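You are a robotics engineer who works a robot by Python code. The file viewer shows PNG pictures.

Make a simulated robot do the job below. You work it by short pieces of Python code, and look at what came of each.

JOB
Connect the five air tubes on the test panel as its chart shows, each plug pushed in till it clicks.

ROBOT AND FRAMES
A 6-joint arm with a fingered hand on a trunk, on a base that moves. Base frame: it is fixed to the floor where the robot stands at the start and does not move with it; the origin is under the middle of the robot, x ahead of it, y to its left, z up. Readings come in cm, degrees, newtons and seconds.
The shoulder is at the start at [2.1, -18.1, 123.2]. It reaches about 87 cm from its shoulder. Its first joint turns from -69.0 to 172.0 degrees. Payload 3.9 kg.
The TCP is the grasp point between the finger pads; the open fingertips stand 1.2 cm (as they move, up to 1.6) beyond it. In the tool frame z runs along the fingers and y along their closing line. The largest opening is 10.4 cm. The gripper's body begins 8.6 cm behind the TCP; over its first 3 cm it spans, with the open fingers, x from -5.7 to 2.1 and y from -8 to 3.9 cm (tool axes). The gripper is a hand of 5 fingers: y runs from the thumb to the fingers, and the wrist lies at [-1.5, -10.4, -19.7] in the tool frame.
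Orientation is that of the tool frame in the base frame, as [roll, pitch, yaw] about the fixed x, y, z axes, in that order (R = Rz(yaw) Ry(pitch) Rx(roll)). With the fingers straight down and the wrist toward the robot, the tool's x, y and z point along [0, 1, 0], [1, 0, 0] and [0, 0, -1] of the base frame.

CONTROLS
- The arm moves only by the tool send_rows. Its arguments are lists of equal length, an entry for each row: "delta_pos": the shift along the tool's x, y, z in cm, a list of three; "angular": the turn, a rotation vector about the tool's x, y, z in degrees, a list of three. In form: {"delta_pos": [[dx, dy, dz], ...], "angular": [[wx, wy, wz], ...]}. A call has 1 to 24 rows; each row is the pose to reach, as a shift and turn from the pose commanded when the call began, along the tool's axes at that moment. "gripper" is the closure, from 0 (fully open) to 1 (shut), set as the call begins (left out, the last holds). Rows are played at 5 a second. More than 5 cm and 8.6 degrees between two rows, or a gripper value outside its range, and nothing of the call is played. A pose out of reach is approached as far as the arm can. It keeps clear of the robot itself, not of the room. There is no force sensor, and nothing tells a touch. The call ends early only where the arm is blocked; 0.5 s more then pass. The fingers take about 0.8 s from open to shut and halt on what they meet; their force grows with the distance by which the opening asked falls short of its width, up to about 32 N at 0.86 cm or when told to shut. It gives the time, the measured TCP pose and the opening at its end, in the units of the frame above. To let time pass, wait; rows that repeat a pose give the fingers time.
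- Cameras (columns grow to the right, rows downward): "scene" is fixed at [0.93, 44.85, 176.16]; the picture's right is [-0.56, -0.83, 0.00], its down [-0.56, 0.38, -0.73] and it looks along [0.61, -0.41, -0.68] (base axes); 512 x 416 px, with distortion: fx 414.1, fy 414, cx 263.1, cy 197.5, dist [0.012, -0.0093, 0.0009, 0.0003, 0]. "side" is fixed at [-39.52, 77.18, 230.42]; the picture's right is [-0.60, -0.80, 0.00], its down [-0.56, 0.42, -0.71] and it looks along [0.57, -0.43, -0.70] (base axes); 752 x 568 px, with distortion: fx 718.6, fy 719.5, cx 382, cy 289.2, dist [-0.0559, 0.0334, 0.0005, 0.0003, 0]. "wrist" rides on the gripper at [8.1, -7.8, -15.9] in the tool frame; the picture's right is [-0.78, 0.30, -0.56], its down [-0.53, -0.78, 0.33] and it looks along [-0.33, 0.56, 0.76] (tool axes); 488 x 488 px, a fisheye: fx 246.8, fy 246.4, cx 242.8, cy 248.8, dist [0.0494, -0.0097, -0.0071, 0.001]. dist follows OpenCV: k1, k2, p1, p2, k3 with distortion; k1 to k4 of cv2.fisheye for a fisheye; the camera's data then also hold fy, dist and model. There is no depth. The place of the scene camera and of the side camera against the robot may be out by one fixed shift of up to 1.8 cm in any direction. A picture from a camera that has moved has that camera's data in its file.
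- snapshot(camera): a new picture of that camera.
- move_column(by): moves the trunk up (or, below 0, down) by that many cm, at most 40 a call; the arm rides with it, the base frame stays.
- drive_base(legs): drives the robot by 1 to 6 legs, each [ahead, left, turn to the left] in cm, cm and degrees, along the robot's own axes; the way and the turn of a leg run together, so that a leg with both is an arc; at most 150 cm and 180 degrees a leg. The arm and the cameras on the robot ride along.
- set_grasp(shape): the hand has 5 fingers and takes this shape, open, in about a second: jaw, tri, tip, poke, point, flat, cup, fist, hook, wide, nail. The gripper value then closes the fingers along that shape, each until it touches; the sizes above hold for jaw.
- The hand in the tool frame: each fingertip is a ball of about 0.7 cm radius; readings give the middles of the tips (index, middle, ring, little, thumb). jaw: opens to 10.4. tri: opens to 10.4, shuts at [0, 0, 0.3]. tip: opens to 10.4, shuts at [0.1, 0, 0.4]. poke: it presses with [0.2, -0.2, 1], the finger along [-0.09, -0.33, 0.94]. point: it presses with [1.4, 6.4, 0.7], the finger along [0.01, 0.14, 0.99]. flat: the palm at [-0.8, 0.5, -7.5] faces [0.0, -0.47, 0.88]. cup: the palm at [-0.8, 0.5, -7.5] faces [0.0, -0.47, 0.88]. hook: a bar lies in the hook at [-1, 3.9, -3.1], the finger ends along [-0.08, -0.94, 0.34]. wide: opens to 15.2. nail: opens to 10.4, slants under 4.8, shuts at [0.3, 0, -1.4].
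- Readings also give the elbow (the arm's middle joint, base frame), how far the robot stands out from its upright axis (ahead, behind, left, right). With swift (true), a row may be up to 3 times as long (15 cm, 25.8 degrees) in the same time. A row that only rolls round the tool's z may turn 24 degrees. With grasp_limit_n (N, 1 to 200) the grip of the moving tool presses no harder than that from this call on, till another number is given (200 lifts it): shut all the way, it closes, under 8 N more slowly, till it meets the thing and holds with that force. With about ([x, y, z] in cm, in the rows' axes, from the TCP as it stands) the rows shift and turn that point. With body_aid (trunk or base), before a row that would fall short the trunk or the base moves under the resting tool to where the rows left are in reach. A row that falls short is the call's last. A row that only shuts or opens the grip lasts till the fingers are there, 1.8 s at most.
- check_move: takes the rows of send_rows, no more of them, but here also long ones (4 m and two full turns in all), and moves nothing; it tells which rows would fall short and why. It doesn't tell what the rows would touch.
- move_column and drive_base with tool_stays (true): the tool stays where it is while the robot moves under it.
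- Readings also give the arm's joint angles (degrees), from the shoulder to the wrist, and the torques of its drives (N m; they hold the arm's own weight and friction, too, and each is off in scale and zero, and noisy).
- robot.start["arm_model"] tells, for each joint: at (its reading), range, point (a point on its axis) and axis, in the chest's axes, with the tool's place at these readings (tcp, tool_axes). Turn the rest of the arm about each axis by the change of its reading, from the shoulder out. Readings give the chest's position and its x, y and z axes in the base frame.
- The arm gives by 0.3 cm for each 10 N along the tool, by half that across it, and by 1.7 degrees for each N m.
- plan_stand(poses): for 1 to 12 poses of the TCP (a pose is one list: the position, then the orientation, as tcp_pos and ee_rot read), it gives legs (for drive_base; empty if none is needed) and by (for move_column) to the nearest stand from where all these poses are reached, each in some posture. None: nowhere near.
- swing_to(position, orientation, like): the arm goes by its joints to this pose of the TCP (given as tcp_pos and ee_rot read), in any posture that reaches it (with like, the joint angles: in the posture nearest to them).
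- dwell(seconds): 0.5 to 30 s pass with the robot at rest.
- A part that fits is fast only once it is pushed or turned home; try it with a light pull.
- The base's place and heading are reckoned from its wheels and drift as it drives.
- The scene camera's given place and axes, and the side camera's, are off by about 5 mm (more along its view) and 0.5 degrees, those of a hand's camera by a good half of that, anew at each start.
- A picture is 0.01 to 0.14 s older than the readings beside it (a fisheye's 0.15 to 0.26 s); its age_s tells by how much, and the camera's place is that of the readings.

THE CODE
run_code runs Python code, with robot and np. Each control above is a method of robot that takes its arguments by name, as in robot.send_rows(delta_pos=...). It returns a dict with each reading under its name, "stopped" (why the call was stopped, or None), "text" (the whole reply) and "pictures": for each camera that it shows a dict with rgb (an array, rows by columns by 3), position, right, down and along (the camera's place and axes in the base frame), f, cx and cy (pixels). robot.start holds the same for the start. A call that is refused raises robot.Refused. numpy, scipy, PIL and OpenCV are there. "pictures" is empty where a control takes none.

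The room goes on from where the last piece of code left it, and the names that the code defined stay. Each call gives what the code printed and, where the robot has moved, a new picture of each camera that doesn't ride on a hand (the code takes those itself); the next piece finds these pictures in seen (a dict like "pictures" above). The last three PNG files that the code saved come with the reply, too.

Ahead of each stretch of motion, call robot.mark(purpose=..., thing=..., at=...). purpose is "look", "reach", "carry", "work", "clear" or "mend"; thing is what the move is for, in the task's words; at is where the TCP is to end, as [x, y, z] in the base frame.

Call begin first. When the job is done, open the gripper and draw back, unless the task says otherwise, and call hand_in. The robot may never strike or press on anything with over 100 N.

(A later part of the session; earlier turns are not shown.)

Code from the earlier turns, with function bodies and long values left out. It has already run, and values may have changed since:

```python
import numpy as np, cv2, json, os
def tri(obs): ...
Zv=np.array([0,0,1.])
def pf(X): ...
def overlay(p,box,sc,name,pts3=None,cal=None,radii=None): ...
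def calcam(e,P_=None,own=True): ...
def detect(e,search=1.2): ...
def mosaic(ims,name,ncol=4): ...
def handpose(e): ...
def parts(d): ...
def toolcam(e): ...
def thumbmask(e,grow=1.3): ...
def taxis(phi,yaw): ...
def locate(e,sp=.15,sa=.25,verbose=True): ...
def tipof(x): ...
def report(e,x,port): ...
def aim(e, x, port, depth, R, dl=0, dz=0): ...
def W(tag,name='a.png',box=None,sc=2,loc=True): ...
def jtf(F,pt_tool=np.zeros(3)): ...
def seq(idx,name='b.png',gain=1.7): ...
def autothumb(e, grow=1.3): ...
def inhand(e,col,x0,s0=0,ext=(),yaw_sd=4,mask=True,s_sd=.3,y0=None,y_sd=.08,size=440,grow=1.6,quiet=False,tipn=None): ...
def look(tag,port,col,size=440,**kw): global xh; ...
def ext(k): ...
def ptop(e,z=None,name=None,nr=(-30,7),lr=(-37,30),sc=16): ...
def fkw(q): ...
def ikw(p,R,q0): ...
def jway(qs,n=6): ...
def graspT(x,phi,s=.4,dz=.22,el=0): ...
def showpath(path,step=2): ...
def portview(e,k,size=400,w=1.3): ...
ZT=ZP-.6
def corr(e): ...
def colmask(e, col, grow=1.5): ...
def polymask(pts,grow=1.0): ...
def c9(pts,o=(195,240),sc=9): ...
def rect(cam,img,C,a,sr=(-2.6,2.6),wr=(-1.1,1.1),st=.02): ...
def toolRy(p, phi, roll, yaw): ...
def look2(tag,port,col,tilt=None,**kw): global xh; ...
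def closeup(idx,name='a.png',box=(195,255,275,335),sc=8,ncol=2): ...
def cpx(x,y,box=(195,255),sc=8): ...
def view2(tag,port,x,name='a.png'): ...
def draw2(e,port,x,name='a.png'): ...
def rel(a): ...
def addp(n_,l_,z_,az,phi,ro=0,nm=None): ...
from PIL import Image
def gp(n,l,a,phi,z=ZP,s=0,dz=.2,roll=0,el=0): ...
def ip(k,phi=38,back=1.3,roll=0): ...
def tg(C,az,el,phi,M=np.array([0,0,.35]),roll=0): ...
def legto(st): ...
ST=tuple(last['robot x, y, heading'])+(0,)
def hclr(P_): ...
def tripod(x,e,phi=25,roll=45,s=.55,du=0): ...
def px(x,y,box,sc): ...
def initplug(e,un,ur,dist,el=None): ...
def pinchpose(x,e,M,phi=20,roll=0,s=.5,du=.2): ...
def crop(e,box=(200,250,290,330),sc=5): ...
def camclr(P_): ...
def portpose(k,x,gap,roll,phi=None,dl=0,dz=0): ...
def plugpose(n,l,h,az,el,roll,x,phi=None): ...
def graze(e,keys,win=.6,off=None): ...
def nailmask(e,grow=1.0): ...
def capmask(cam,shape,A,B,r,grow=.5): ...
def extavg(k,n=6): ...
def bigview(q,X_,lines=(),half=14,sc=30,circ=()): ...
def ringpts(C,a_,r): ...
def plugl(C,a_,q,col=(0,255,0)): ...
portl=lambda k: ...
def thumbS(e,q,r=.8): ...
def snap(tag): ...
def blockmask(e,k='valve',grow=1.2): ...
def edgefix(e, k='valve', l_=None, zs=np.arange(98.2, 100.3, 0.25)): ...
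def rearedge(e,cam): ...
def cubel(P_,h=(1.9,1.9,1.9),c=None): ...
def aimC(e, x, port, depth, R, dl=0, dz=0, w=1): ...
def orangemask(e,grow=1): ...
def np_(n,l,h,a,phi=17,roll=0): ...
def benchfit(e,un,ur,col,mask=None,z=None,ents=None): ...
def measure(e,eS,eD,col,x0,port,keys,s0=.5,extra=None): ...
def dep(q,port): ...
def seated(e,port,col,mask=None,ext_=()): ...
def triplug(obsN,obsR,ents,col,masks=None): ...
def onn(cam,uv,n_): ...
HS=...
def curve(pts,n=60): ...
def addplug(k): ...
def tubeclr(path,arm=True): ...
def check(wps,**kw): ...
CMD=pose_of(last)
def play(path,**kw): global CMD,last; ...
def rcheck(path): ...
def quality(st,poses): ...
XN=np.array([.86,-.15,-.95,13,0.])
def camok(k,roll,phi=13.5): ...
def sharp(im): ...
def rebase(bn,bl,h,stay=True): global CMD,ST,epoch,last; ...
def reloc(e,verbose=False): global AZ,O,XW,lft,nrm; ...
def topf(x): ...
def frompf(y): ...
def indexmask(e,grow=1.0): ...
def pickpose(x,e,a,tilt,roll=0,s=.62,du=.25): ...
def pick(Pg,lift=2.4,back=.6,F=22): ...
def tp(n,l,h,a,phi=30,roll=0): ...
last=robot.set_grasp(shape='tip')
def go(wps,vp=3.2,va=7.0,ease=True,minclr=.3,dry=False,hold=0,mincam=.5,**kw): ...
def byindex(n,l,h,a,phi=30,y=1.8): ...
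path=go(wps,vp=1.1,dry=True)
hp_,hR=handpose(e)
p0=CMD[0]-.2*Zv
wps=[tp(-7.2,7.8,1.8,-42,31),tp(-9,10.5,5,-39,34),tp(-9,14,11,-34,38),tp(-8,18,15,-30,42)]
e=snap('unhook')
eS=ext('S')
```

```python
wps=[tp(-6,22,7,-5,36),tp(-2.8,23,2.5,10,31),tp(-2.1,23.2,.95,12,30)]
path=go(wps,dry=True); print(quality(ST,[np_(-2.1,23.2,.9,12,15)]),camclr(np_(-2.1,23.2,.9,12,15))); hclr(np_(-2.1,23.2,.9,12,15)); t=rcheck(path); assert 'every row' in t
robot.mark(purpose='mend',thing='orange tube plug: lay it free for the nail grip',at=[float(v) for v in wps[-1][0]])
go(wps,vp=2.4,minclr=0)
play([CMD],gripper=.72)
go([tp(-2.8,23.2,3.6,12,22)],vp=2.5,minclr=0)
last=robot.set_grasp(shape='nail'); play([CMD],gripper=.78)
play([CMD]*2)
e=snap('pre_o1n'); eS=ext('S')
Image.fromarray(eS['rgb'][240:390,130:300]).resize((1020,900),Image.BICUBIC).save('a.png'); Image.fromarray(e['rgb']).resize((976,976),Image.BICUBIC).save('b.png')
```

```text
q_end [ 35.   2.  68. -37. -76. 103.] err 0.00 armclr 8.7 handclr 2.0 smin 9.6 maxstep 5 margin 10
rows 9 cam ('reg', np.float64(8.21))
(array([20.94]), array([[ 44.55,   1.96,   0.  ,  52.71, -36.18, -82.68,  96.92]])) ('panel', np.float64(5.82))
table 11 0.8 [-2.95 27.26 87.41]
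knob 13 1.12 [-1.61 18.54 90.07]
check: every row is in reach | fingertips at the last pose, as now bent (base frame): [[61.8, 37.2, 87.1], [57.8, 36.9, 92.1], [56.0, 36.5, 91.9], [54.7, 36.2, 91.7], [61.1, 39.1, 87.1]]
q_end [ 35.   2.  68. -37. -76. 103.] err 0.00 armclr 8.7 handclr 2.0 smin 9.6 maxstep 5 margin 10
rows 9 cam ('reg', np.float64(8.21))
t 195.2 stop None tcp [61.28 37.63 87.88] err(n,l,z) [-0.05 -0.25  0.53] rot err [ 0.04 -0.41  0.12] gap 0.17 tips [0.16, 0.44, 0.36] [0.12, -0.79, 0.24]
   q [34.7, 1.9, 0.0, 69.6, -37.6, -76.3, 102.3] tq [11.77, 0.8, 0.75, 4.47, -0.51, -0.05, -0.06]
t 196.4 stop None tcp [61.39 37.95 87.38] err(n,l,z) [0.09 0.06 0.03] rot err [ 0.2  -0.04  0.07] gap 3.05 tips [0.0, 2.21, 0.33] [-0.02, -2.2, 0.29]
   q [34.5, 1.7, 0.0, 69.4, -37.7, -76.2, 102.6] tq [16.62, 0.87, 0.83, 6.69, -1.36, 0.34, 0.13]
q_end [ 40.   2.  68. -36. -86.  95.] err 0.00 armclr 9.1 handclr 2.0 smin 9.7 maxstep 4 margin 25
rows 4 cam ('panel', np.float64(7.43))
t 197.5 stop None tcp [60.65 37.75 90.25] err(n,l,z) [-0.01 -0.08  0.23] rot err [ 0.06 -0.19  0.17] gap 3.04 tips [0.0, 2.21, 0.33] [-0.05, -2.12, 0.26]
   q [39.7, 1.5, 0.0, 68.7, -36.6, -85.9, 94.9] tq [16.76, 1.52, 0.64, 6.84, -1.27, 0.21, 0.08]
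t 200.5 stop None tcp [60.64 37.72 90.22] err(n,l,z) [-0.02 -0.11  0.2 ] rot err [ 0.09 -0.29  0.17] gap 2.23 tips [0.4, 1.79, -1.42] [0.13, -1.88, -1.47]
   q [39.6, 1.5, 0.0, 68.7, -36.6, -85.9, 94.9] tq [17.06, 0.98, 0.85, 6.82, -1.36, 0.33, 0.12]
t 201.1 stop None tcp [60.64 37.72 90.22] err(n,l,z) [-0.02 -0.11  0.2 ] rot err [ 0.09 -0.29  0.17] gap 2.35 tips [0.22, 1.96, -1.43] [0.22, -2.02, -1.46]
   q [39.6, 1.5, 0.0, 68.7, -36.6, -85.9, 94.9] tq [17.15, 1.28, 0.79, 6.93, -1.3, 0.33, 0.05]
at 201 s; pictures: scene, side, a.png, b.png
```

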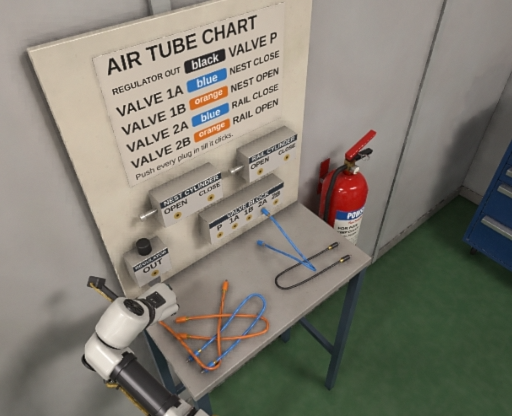

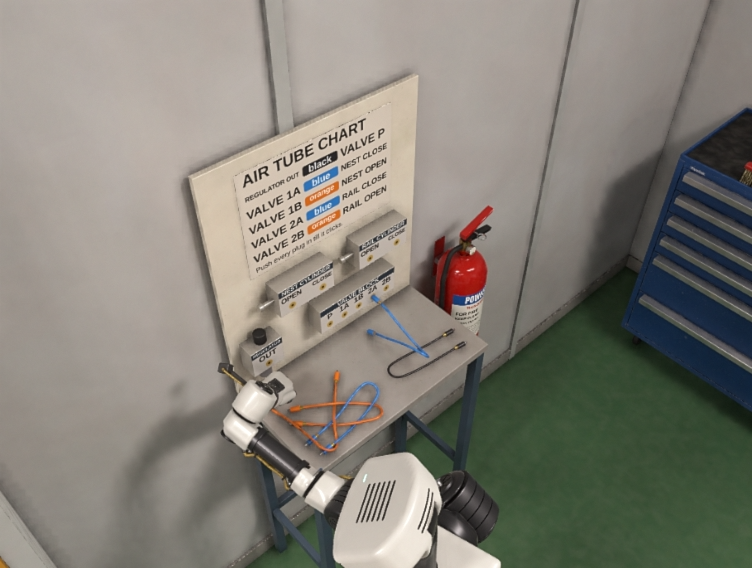

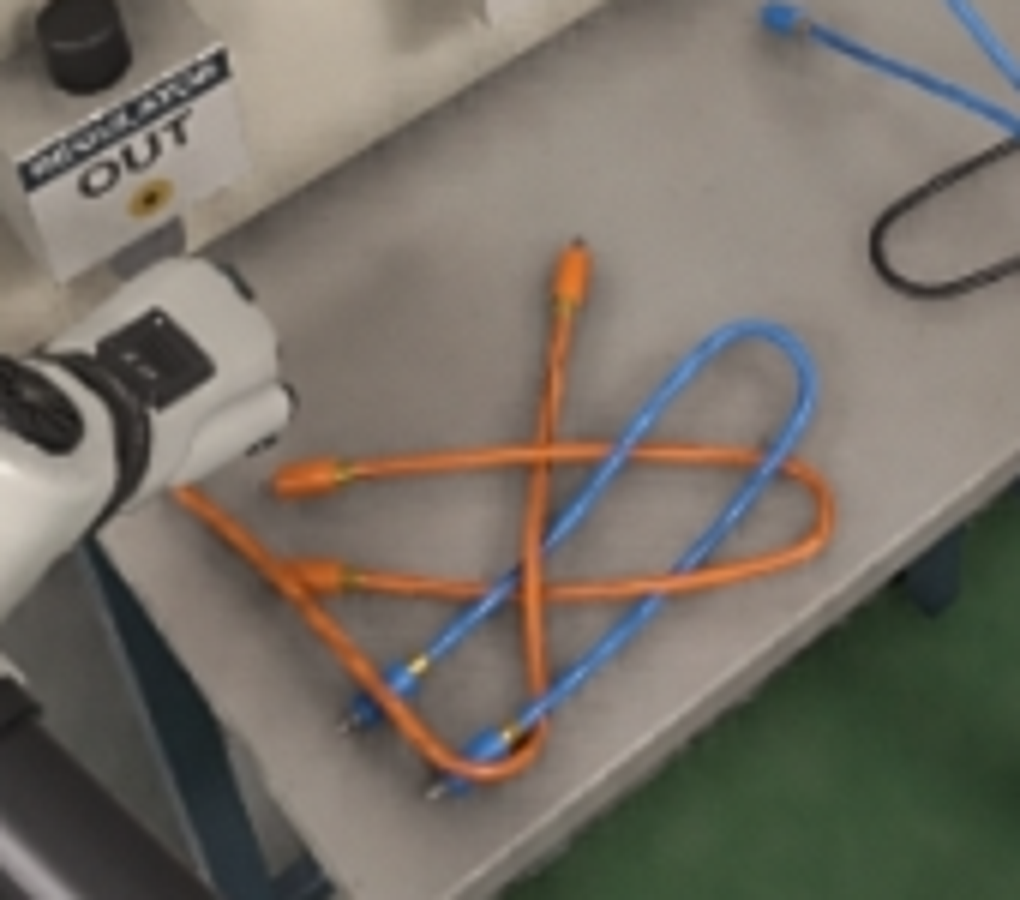

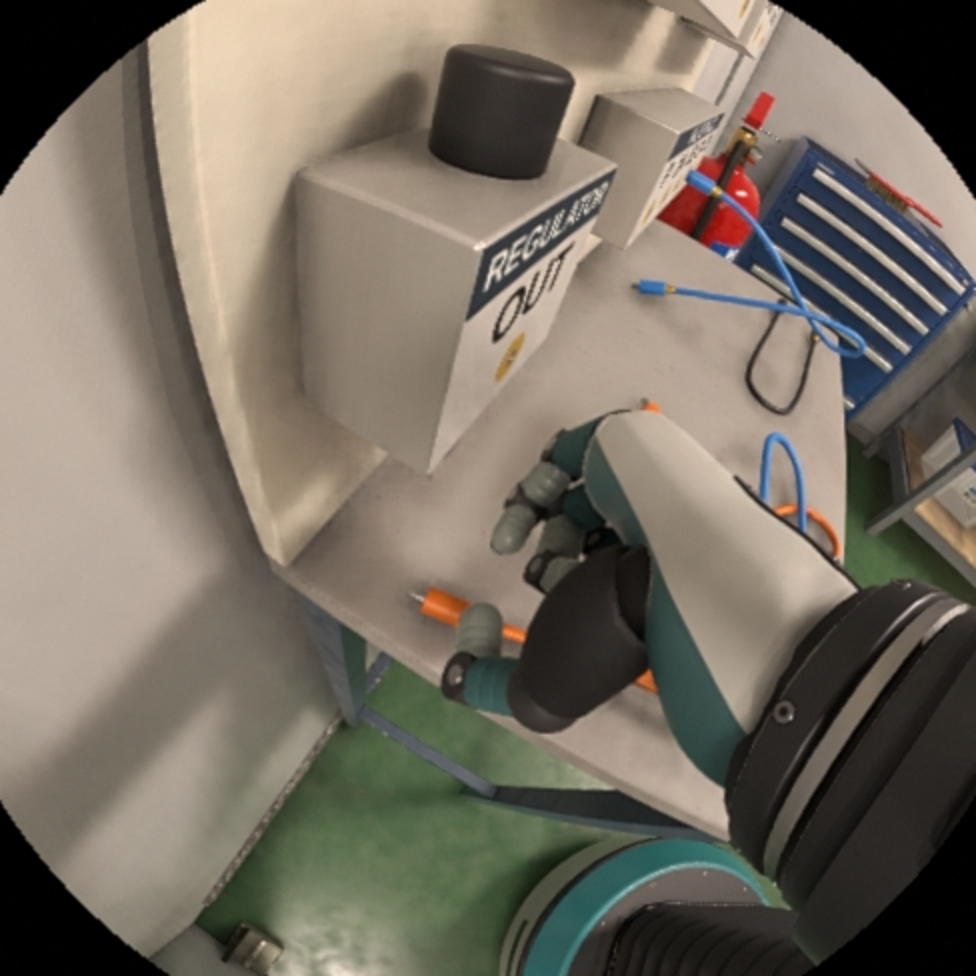

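```python
import inspect
eS=extavg('S'); eD=extavg('D'); e=snap('pre_o1n2')
Image.fromarray(cv2.resize(e['rgb'],None,fx=2,fy=2,interpolation=cv2.INTER_CUBIC)).save('a.png')
Image.fromarray(cv2.resize(eS['rgb'],None,fx=2.2,fy=2.2,interpolation=cv2.INTER_CUBIC)).save('b.png')
Image.fromarray(cv2.resize(eD['rgb'],None,fx=1.6,fy=1.6,interpolation=cv2.INTER_CUBIC)).save('c.png')
```

```text
at 201 s; pictures: a.png, b.png, c.png
```

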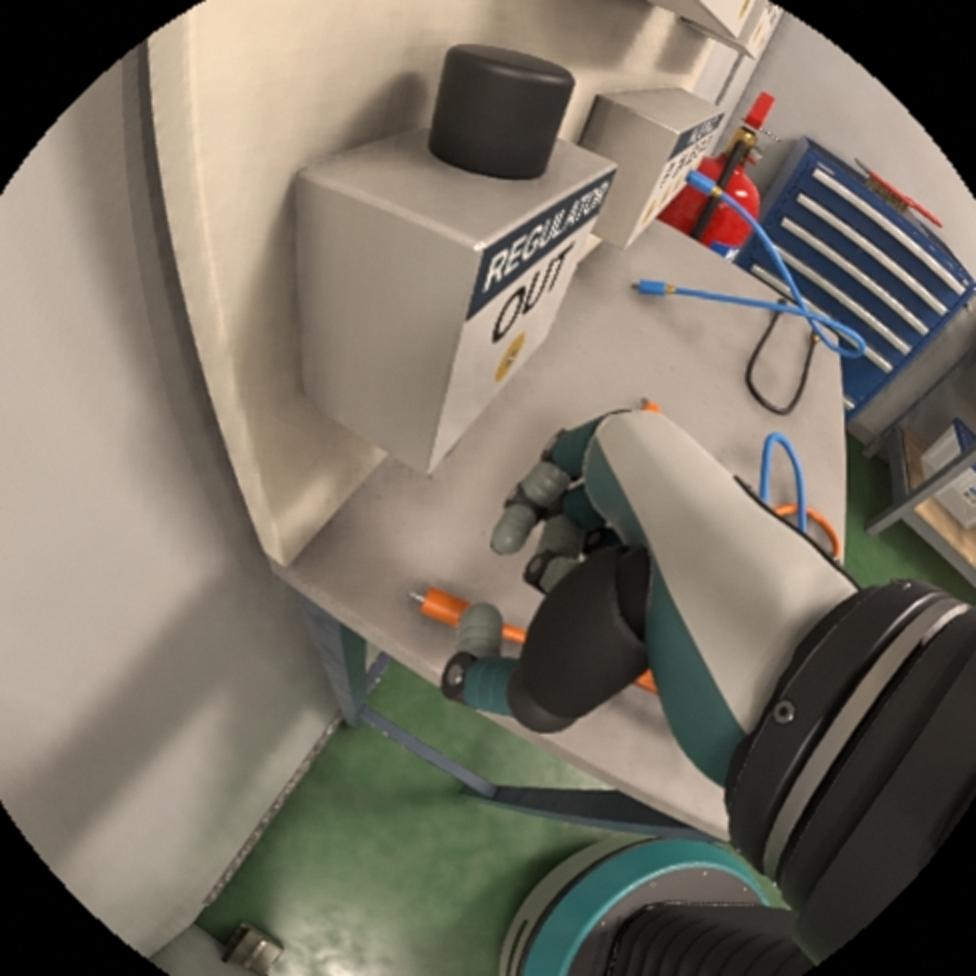

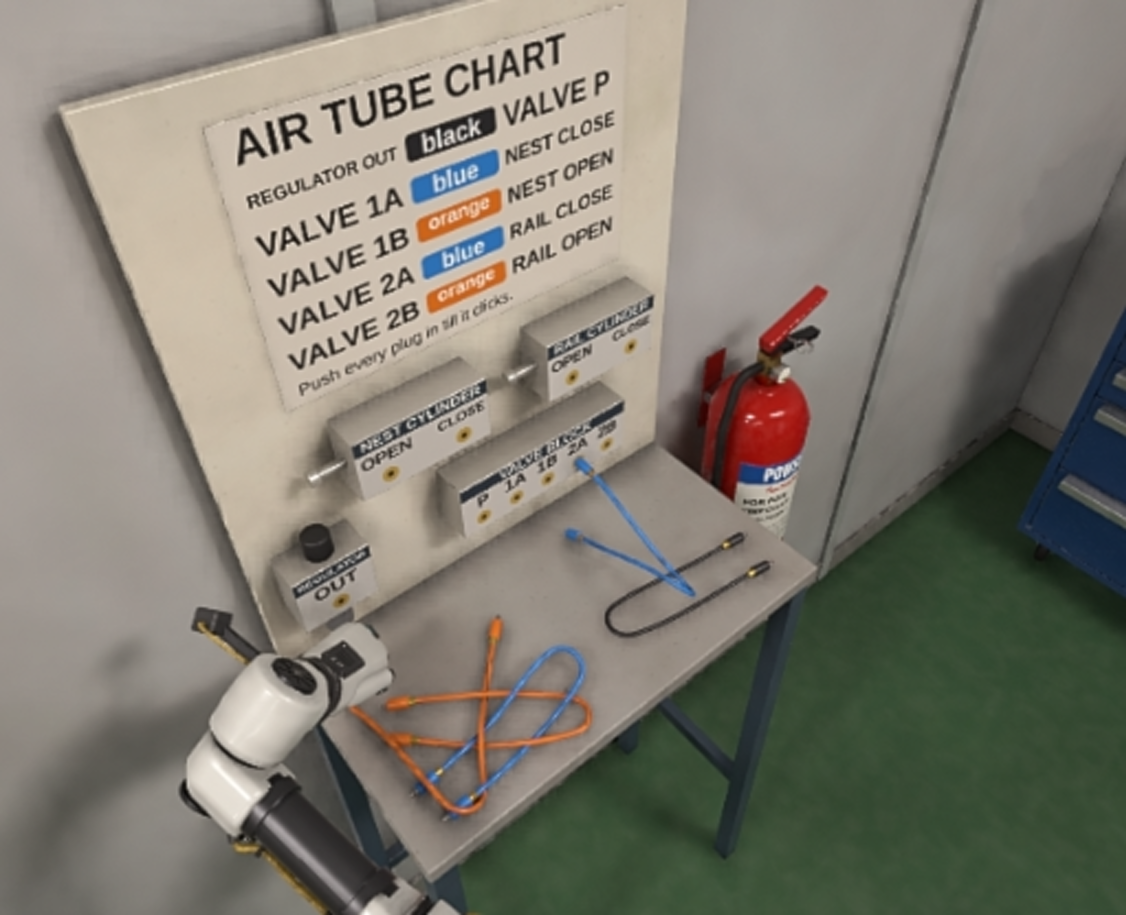

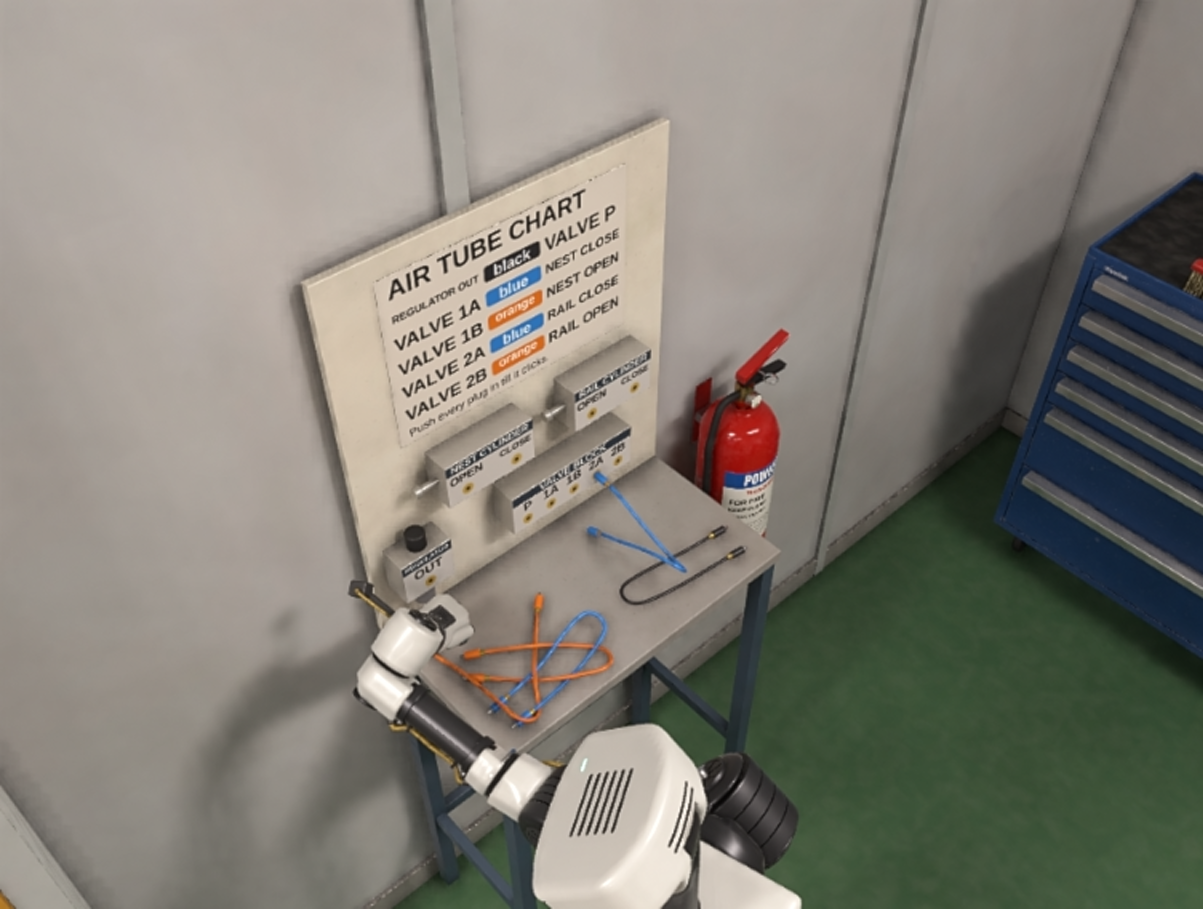

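```python
import time
detect(e); locate(e)
x,ims=benchfit(e,(428/2-.5,602/2-.5),(470/2-.5,618/2-.5),'o',mask=nailmask(e,1.2))
mosaic(ims+[cv2.resize(crop(e,(195,275,265,345),6),ims[0].shape[1::-1])],'a.png')
overlay(eS,(150,260,300,390),7,'b.png')
```

```text
locate [] res px None corr [0. 0. 0. 0. 0. 0.] hand-cmd(n,l,z) [-0.02 -0.11  0.2 ] [ 0.09 -0.29  0.17]
plug n,l,h [-2.13 23.07  0.58] dir 11.7 el -1.1
at 201 s; pictures: a.png, b.png
```

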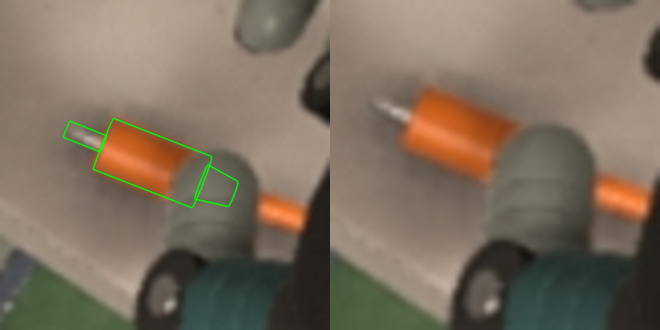

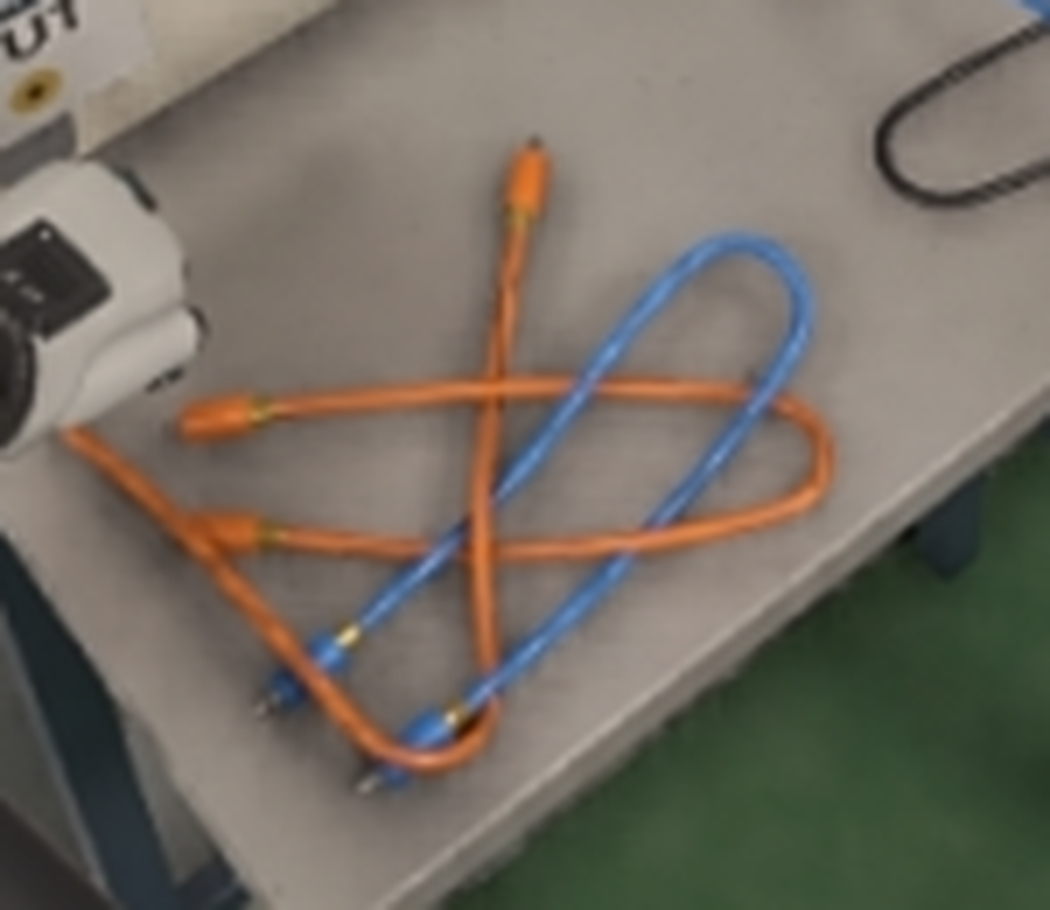

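```python
Pg=pickpose(x,e,11.7,18); hclr(Pg); print(camclr(Pg), pf(Pg[0]))
robot.mark(purpose='reach',thing='orange tube plug',at=[float(v) for v in Pg[0]])
ed=pick(Pg)
```

```text
table 12 0.58 [-2.21 19.33 87.55]
('panel', np.float64(6.41)) [-2.55 23.04 85.27]
q_end [ 42.   2.  57. -37. -82.  99.] err 0.00 armclr 9.4 handclr 0.6 smin 8.5 maxstep 4 margin 25
rows 6 cam ('panel', np.float64(6.41))
t 202.4 stop None tcp [60.99 37.82 85.38] err(n,l,z) [ 0.05 -0.04  0.11] rot err [0.18 0.06 0.1 ] gap 2.35 tips [0.22, 1.96, -1.43] [0.22, -2.02, -1.46]
   q [41.5, 1.5, 0.0, 57.5, -36.7, -82.2, 98.2] tq [16.87, 0.79, 0.65, 7.48, -1.38, 0.12, 0.12]
t 203.7 stop None tcp [60.95 37.82 85.38] err(n,l,z) [ 0.01 -0.04  0.11] rot err [0.18 0.06 0.1 ] gap 0.89 tips [0.42, 0.96, -1.41] [0.27, -1.44, -1.65]
   q [41.4, 1.5, 0.0, 57.6, -36.7, -82.2, 98.2] tq [17.35, 0.9, 0.65, 7.06, -1.37, 0.13, 0.08]
t 205.1 stop None tcp [60.29 37.74 87.59] err(n,l,z) [-0.05 -0.05 -0.08] rot err [0.18 0.06 0.1 ] gap 0.64 tips [0.37, 0.89, -1.4] [0.16, -1.2, -1.6]
   q [41.0, 1.4, 0.0, 63.0, -36.5, -86.2, 95.2] tq [17.7, 0.55, 1.19, 6.72, -1.41, 0.22, 0.09]
at 205 s; pictures: scene, side, a.png
```

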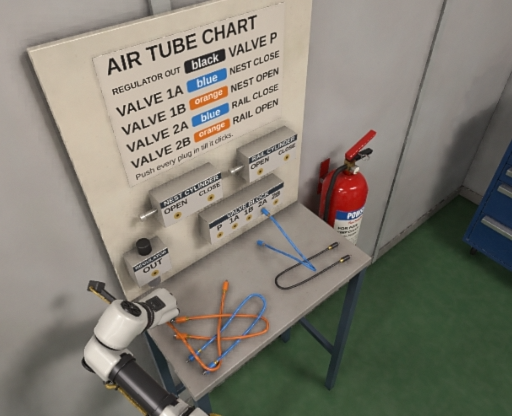

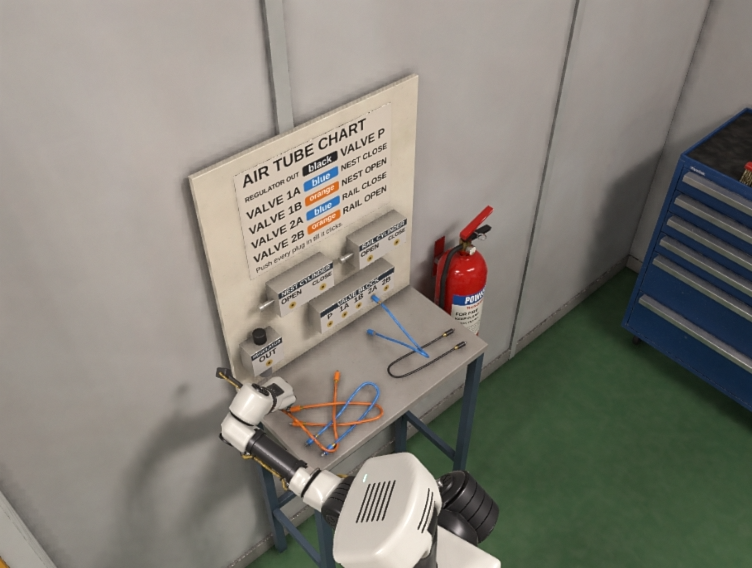

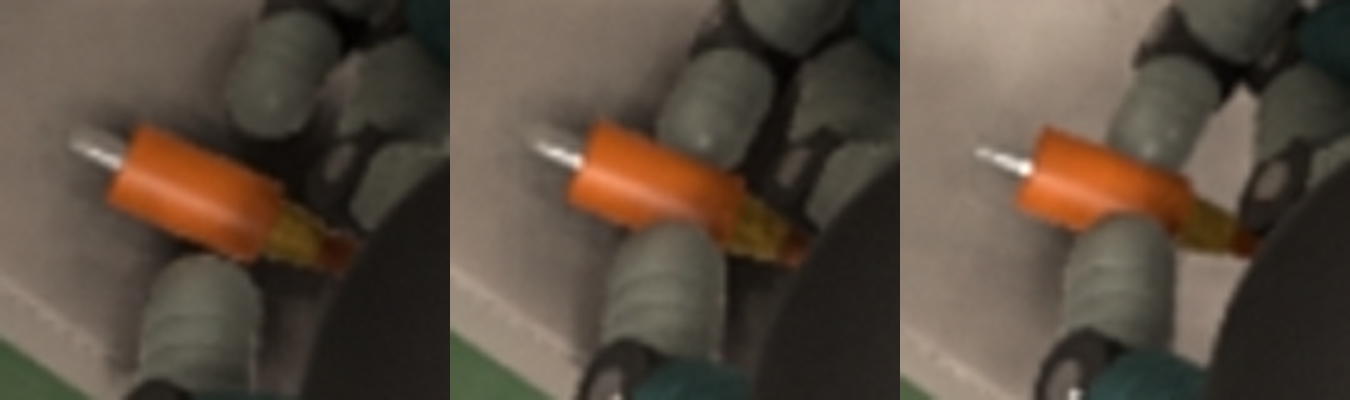

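```python
xh=XN.copy()
for i in range(2): xh,ims=inhand(ed,'o',xh,s0=.55,mask=nailmask(ed),yaw_sd=15,s_sd=1)
mosaic(ims,'a.png')
print(HS)
cand=[]
for (n_,l_,h_,az,el,ro) in [(-12,20,15,10,15,0),(-16,16,28,5,30,0),(-16,14,38,0,40,0),(-16,14,44,0,45,0),(-16,8,44,0,45,0),(-16,0,40,0,30,0),(-16,-8,35,0,20,20),(-14,-16,28,0,10,40),(-10,-19,20,0,0,60)]:
    P_=plugpose(n_,l_,h_,az,el,ro,xh); cand.append(P_)
sc,q=quality(ST,cand); print(np.c_[sc,q].round(0))
```

```text
glift C [ 0.71 -0.18 -1.14] phi 18.8 yaw -1.3 s 0.54 off [-0.06 -0.01  0.19] tip [ 2.7  -0.23 -0.46] rms 1.54
glift C [ 0.58 -0.12 -1.06] phi 29.8 yaw 3.9 s 0.50 off [-0.11 -0.    0.19] tip [ 2.4   0.02 -0.02] rms 1.54
[[  8.45  -8.3  -16.65   1.3 ]
 [  4.    -8.3  -16.7    1.  ]
 [ -1.5   -7.1  -15.3    3.6 ]
 [ -1.5   -4.5  -12.     3.8 ]
 [ -3.3   -1.   -10.3    2.5 ]
 [  0.    -1.   -10.3    2.4 ]
 [  0.8    2.    -8.     1.5 ]
 [ -1.7    2.    -8.     1.7 ]
 [ -4.5    1.    -8.5    1.4 ]
 [  0.    -3.8   -6.8    1.9 ]
 [  0.2   -4.2   -4.2    1.1 ]
 [  0.3   -4.3   -1.9    1.  ]
 [  0.3    3.7   -2.3    0.85]
 [  0.5    4.5   -4.6    1.  ]
 [ -1.     0.3   -2.9    0.85]
 [ -1.1    3.6   -3.9    1.  ]
 [ -2.7    0.3   -3.7    0.85]
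 [ -2.9    3.5   -4.6    1.  ]
 [ -4.     0.5   -4.8    0.8 ]
 [ -4.4    2.9   -5.4    0.9 ]
 [ -2.5   -0.7   -5.5    0.7 ]
 [ -3.6   -0.8   -6.2    0.7 ]]
[[   9.   19.    6.    0.  112.  -33.  -87.   95.]
 [  16.   23.   15.    0.  128.  -31.  -96.   98.]
 [  16.   36.   17.    0.  128.  -34.  -99.   97.]
 [  15.   46.   16.    0.  126.  -35. -100.   94.]
 [  13.   36.   42.    0.  128.  -13. -102.  114.]
 [ -50.   25.   74.    0.  130.   27. -106.  133.]
 [ -50.   40.   63.    0.  121.   56. -116.  135.]
 [ -50.   38.   70.    0.   84.   64.  -90.  112.]
 [ -50.   47.   64.    0.   54.   73. -107.   86.]]
at 205 s; pictures: a.png
```

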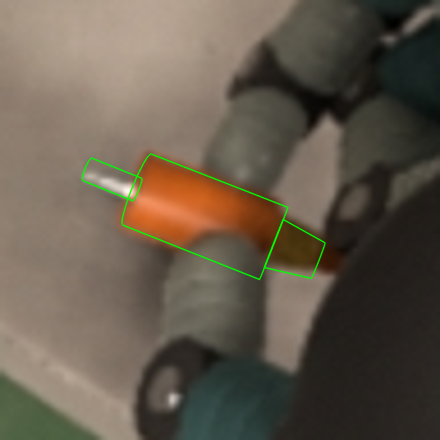

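```python
xh=np.array([.72,-.16,-1.1,18,0.])
wps=[plugpose(-8,22,8,10,8,0,xh),plugpose(-13,19,19,6,20,0,xh),plugpose(-15,15,31,0,32,0,xh)]
path=check(wps,vp=2.4)
robot.mark(purpose='carry',thing='orange tube plug to VALVE 2B',at=[float(v) for v in wps[-1][0]])
go(wps,vp=2.4)
e=snap('o1up'); eS=extavg('S',3); eD=extavg('D',3)
overlay(eS,(110,180,370,400),4,'b.png'); overlay(eD,(200,240,500,490),3.4,'c.png'); overlay(e,(0,0,488,488),2,'a.png')
```

```text
q_end [  39.   11.  118.  -39. -110.   89.] err 0.00 armclr 10.8 handclr 2.9 smin 8.1 maxstep 8 margin 5
rows 16 cam ('panel', np.float64(7.13))
cam ('panel', np.float64(7.13)) tubes {'b1up': (28.5, 7, 13), 'b1lo': (29.1, 3, 13)}
q_end [  39.   11.  118.  -39. -110.   89.] err 0.00 armclr 10.8 handclr 2.9 smin 8.1 maxstep 8 margin 5
rows 16 cam ('panel', np.float64(7.13))
t 208.9 stop None tcp [ 49.95  28.32 115.89] err(n,l,z) [ 0.03 -0.03  0.07] rot err [ 0.14 -0.09  0.02] gap 0.59 tips [0.37, 0.89, -1.4] [0.37, -1.18, -1.61]
   q [39.2, 10.5, 0.0, 118.3, -39.5, -109.5, 88.7] tq [13.16, 3.52, 0.95, 3.93, -0.58, 0.9, 0.11]
at 209 s; pictures: scene, side, b.png, c.png, a.png
```

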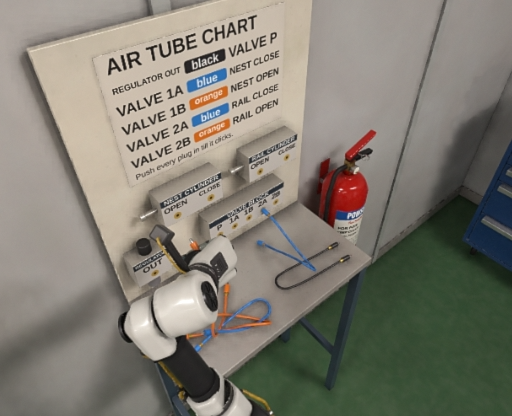

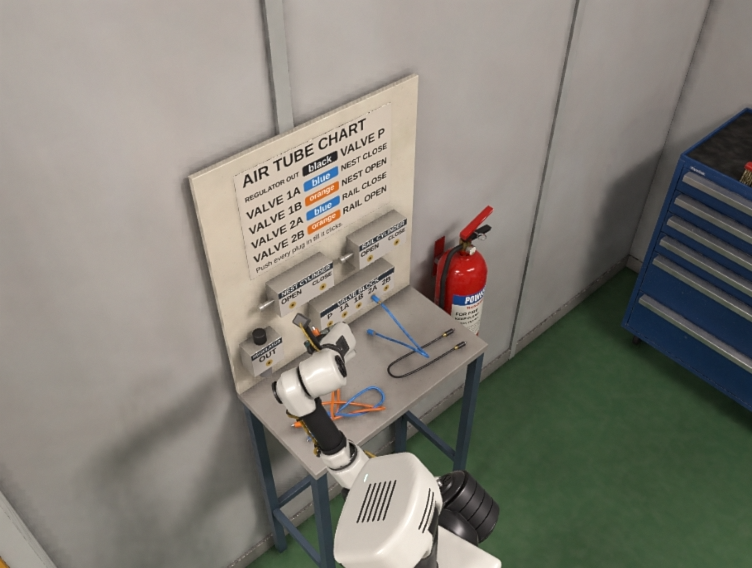

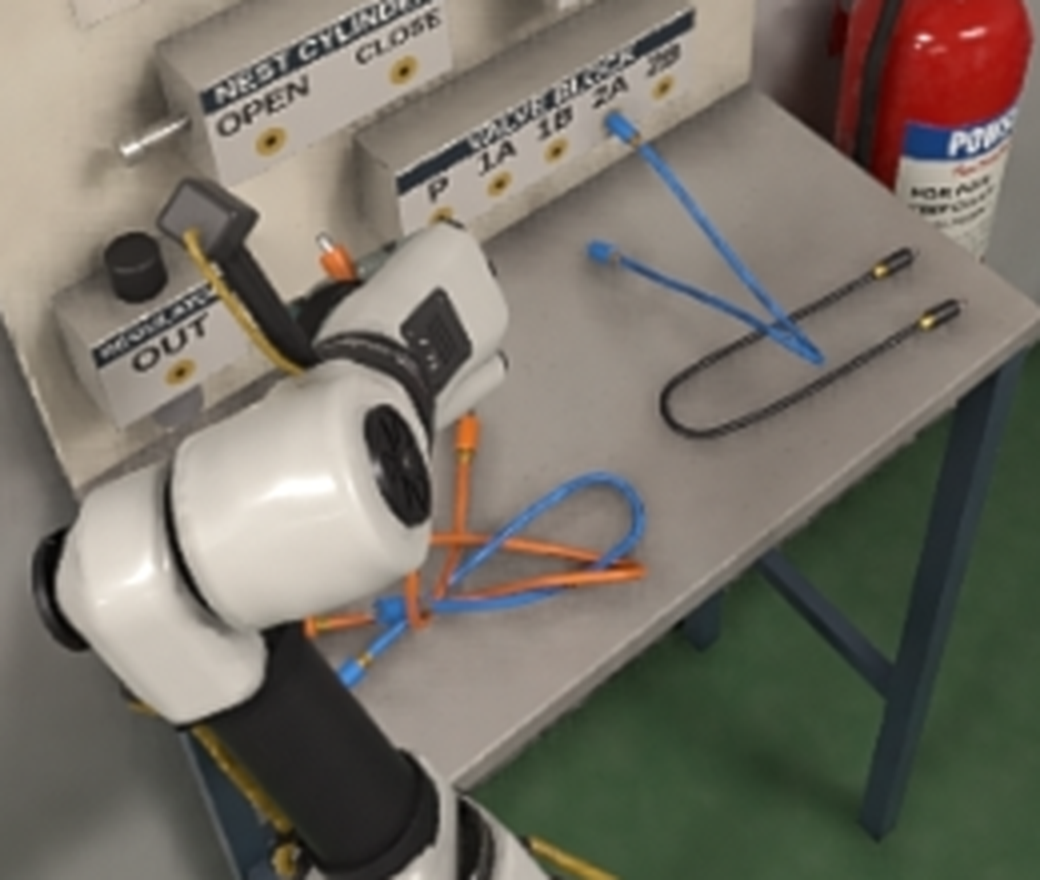

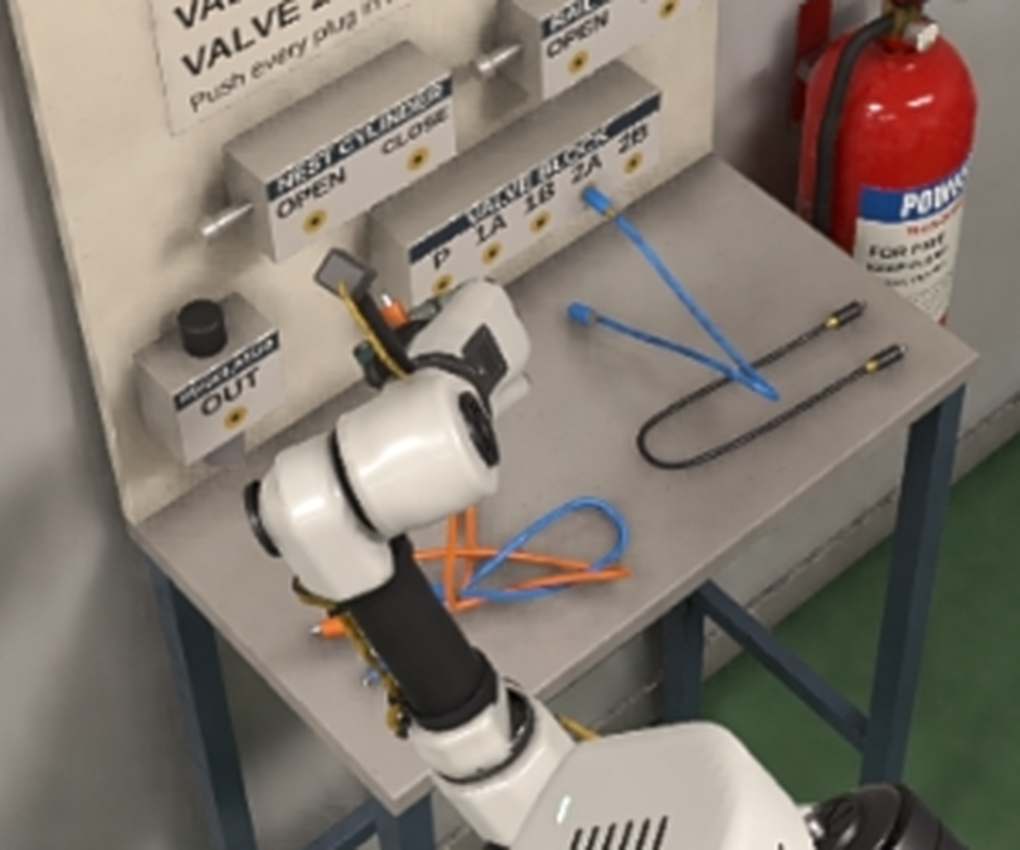

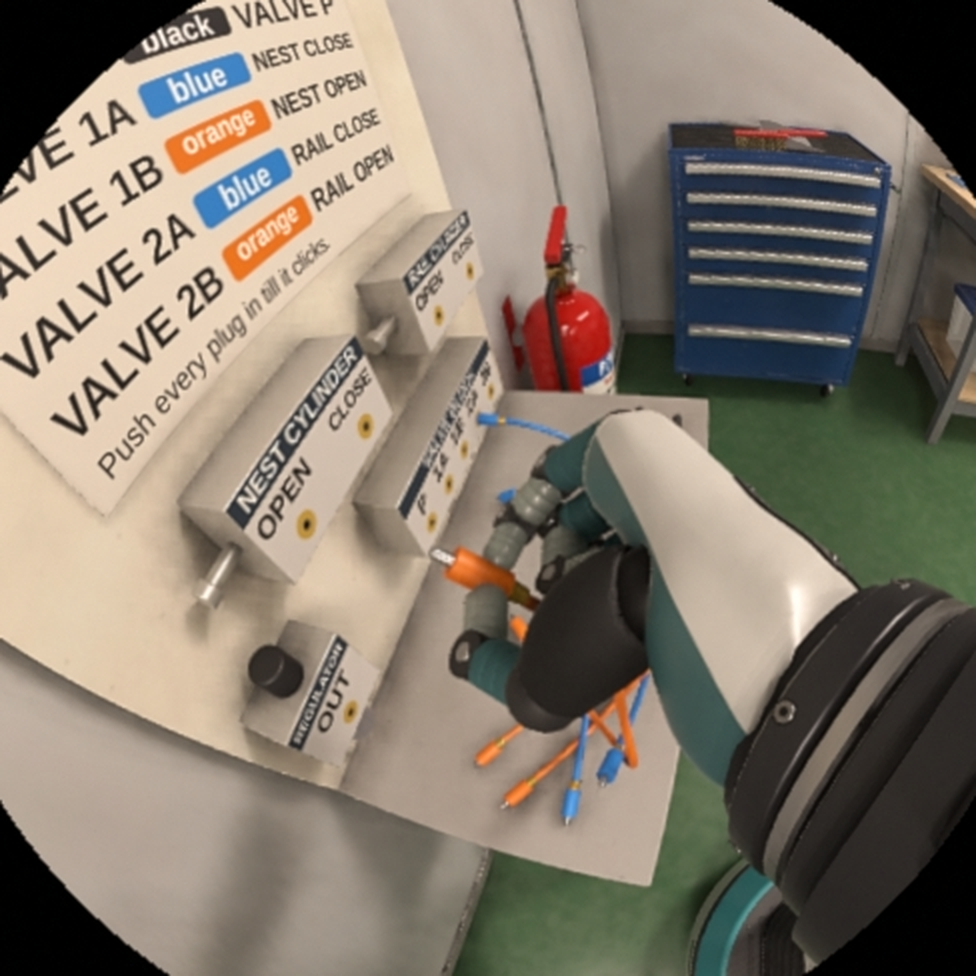

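```python
detect(e); locate(e)
overlay(eS,(170,270,290,370),9,'b.png'); overlay(eD,(280,365,400,455),9,'c.png'); overlay(e,(225,300,355,430),8,'a.png')
def T3(*obs):
    X_,r=tri([(calcam(q),np.array(u,float)) for q,u in obs]); return (pf(X_)-[0,0,ZT]).round(1),r
print(T3((eS,px(420,622,(110,180),4)),(eD,px(455,608,(200,240),3.4)),(e,px(630,765,(0,0),2))))
print(T3((eS,px(390,608,(110,180),4)),(e,px(609,766,(0,0),2))))
print(T3((eS,px(467,432,(110,180),4)),(e,px(517,628,(0,0),2))))
xh2=xh.copy(); eS['mask']=None
```

```text
locate ['P', '1A', '1B', 'RC', 'RO', 'NC', 'NO', 'OUT'] res px 0.15 corr [-0.04 -0.23 -0.08 -0.05  0.11  0.11] hand-cmd(n,l,z) [-0.06 -0.24 -0.02] [0.09 0.03 0.14]
(array([-21.3,  16.7,   9.3]), [array([-0.1,  1. ]), array([-0.6, -0.5]), array([ 0.4, -1.1])])
(array([-19.8,  17.4,  10.1]), [array([ 0.4, -0.2]), array([-0.3,  0.6])])
(array([-7.3,  4.1, -0.2]), [array([-0.1,  0.1]), array([ 0. , -0.2])])
at 209 s; pictures: b.png, c.png, a.png
```

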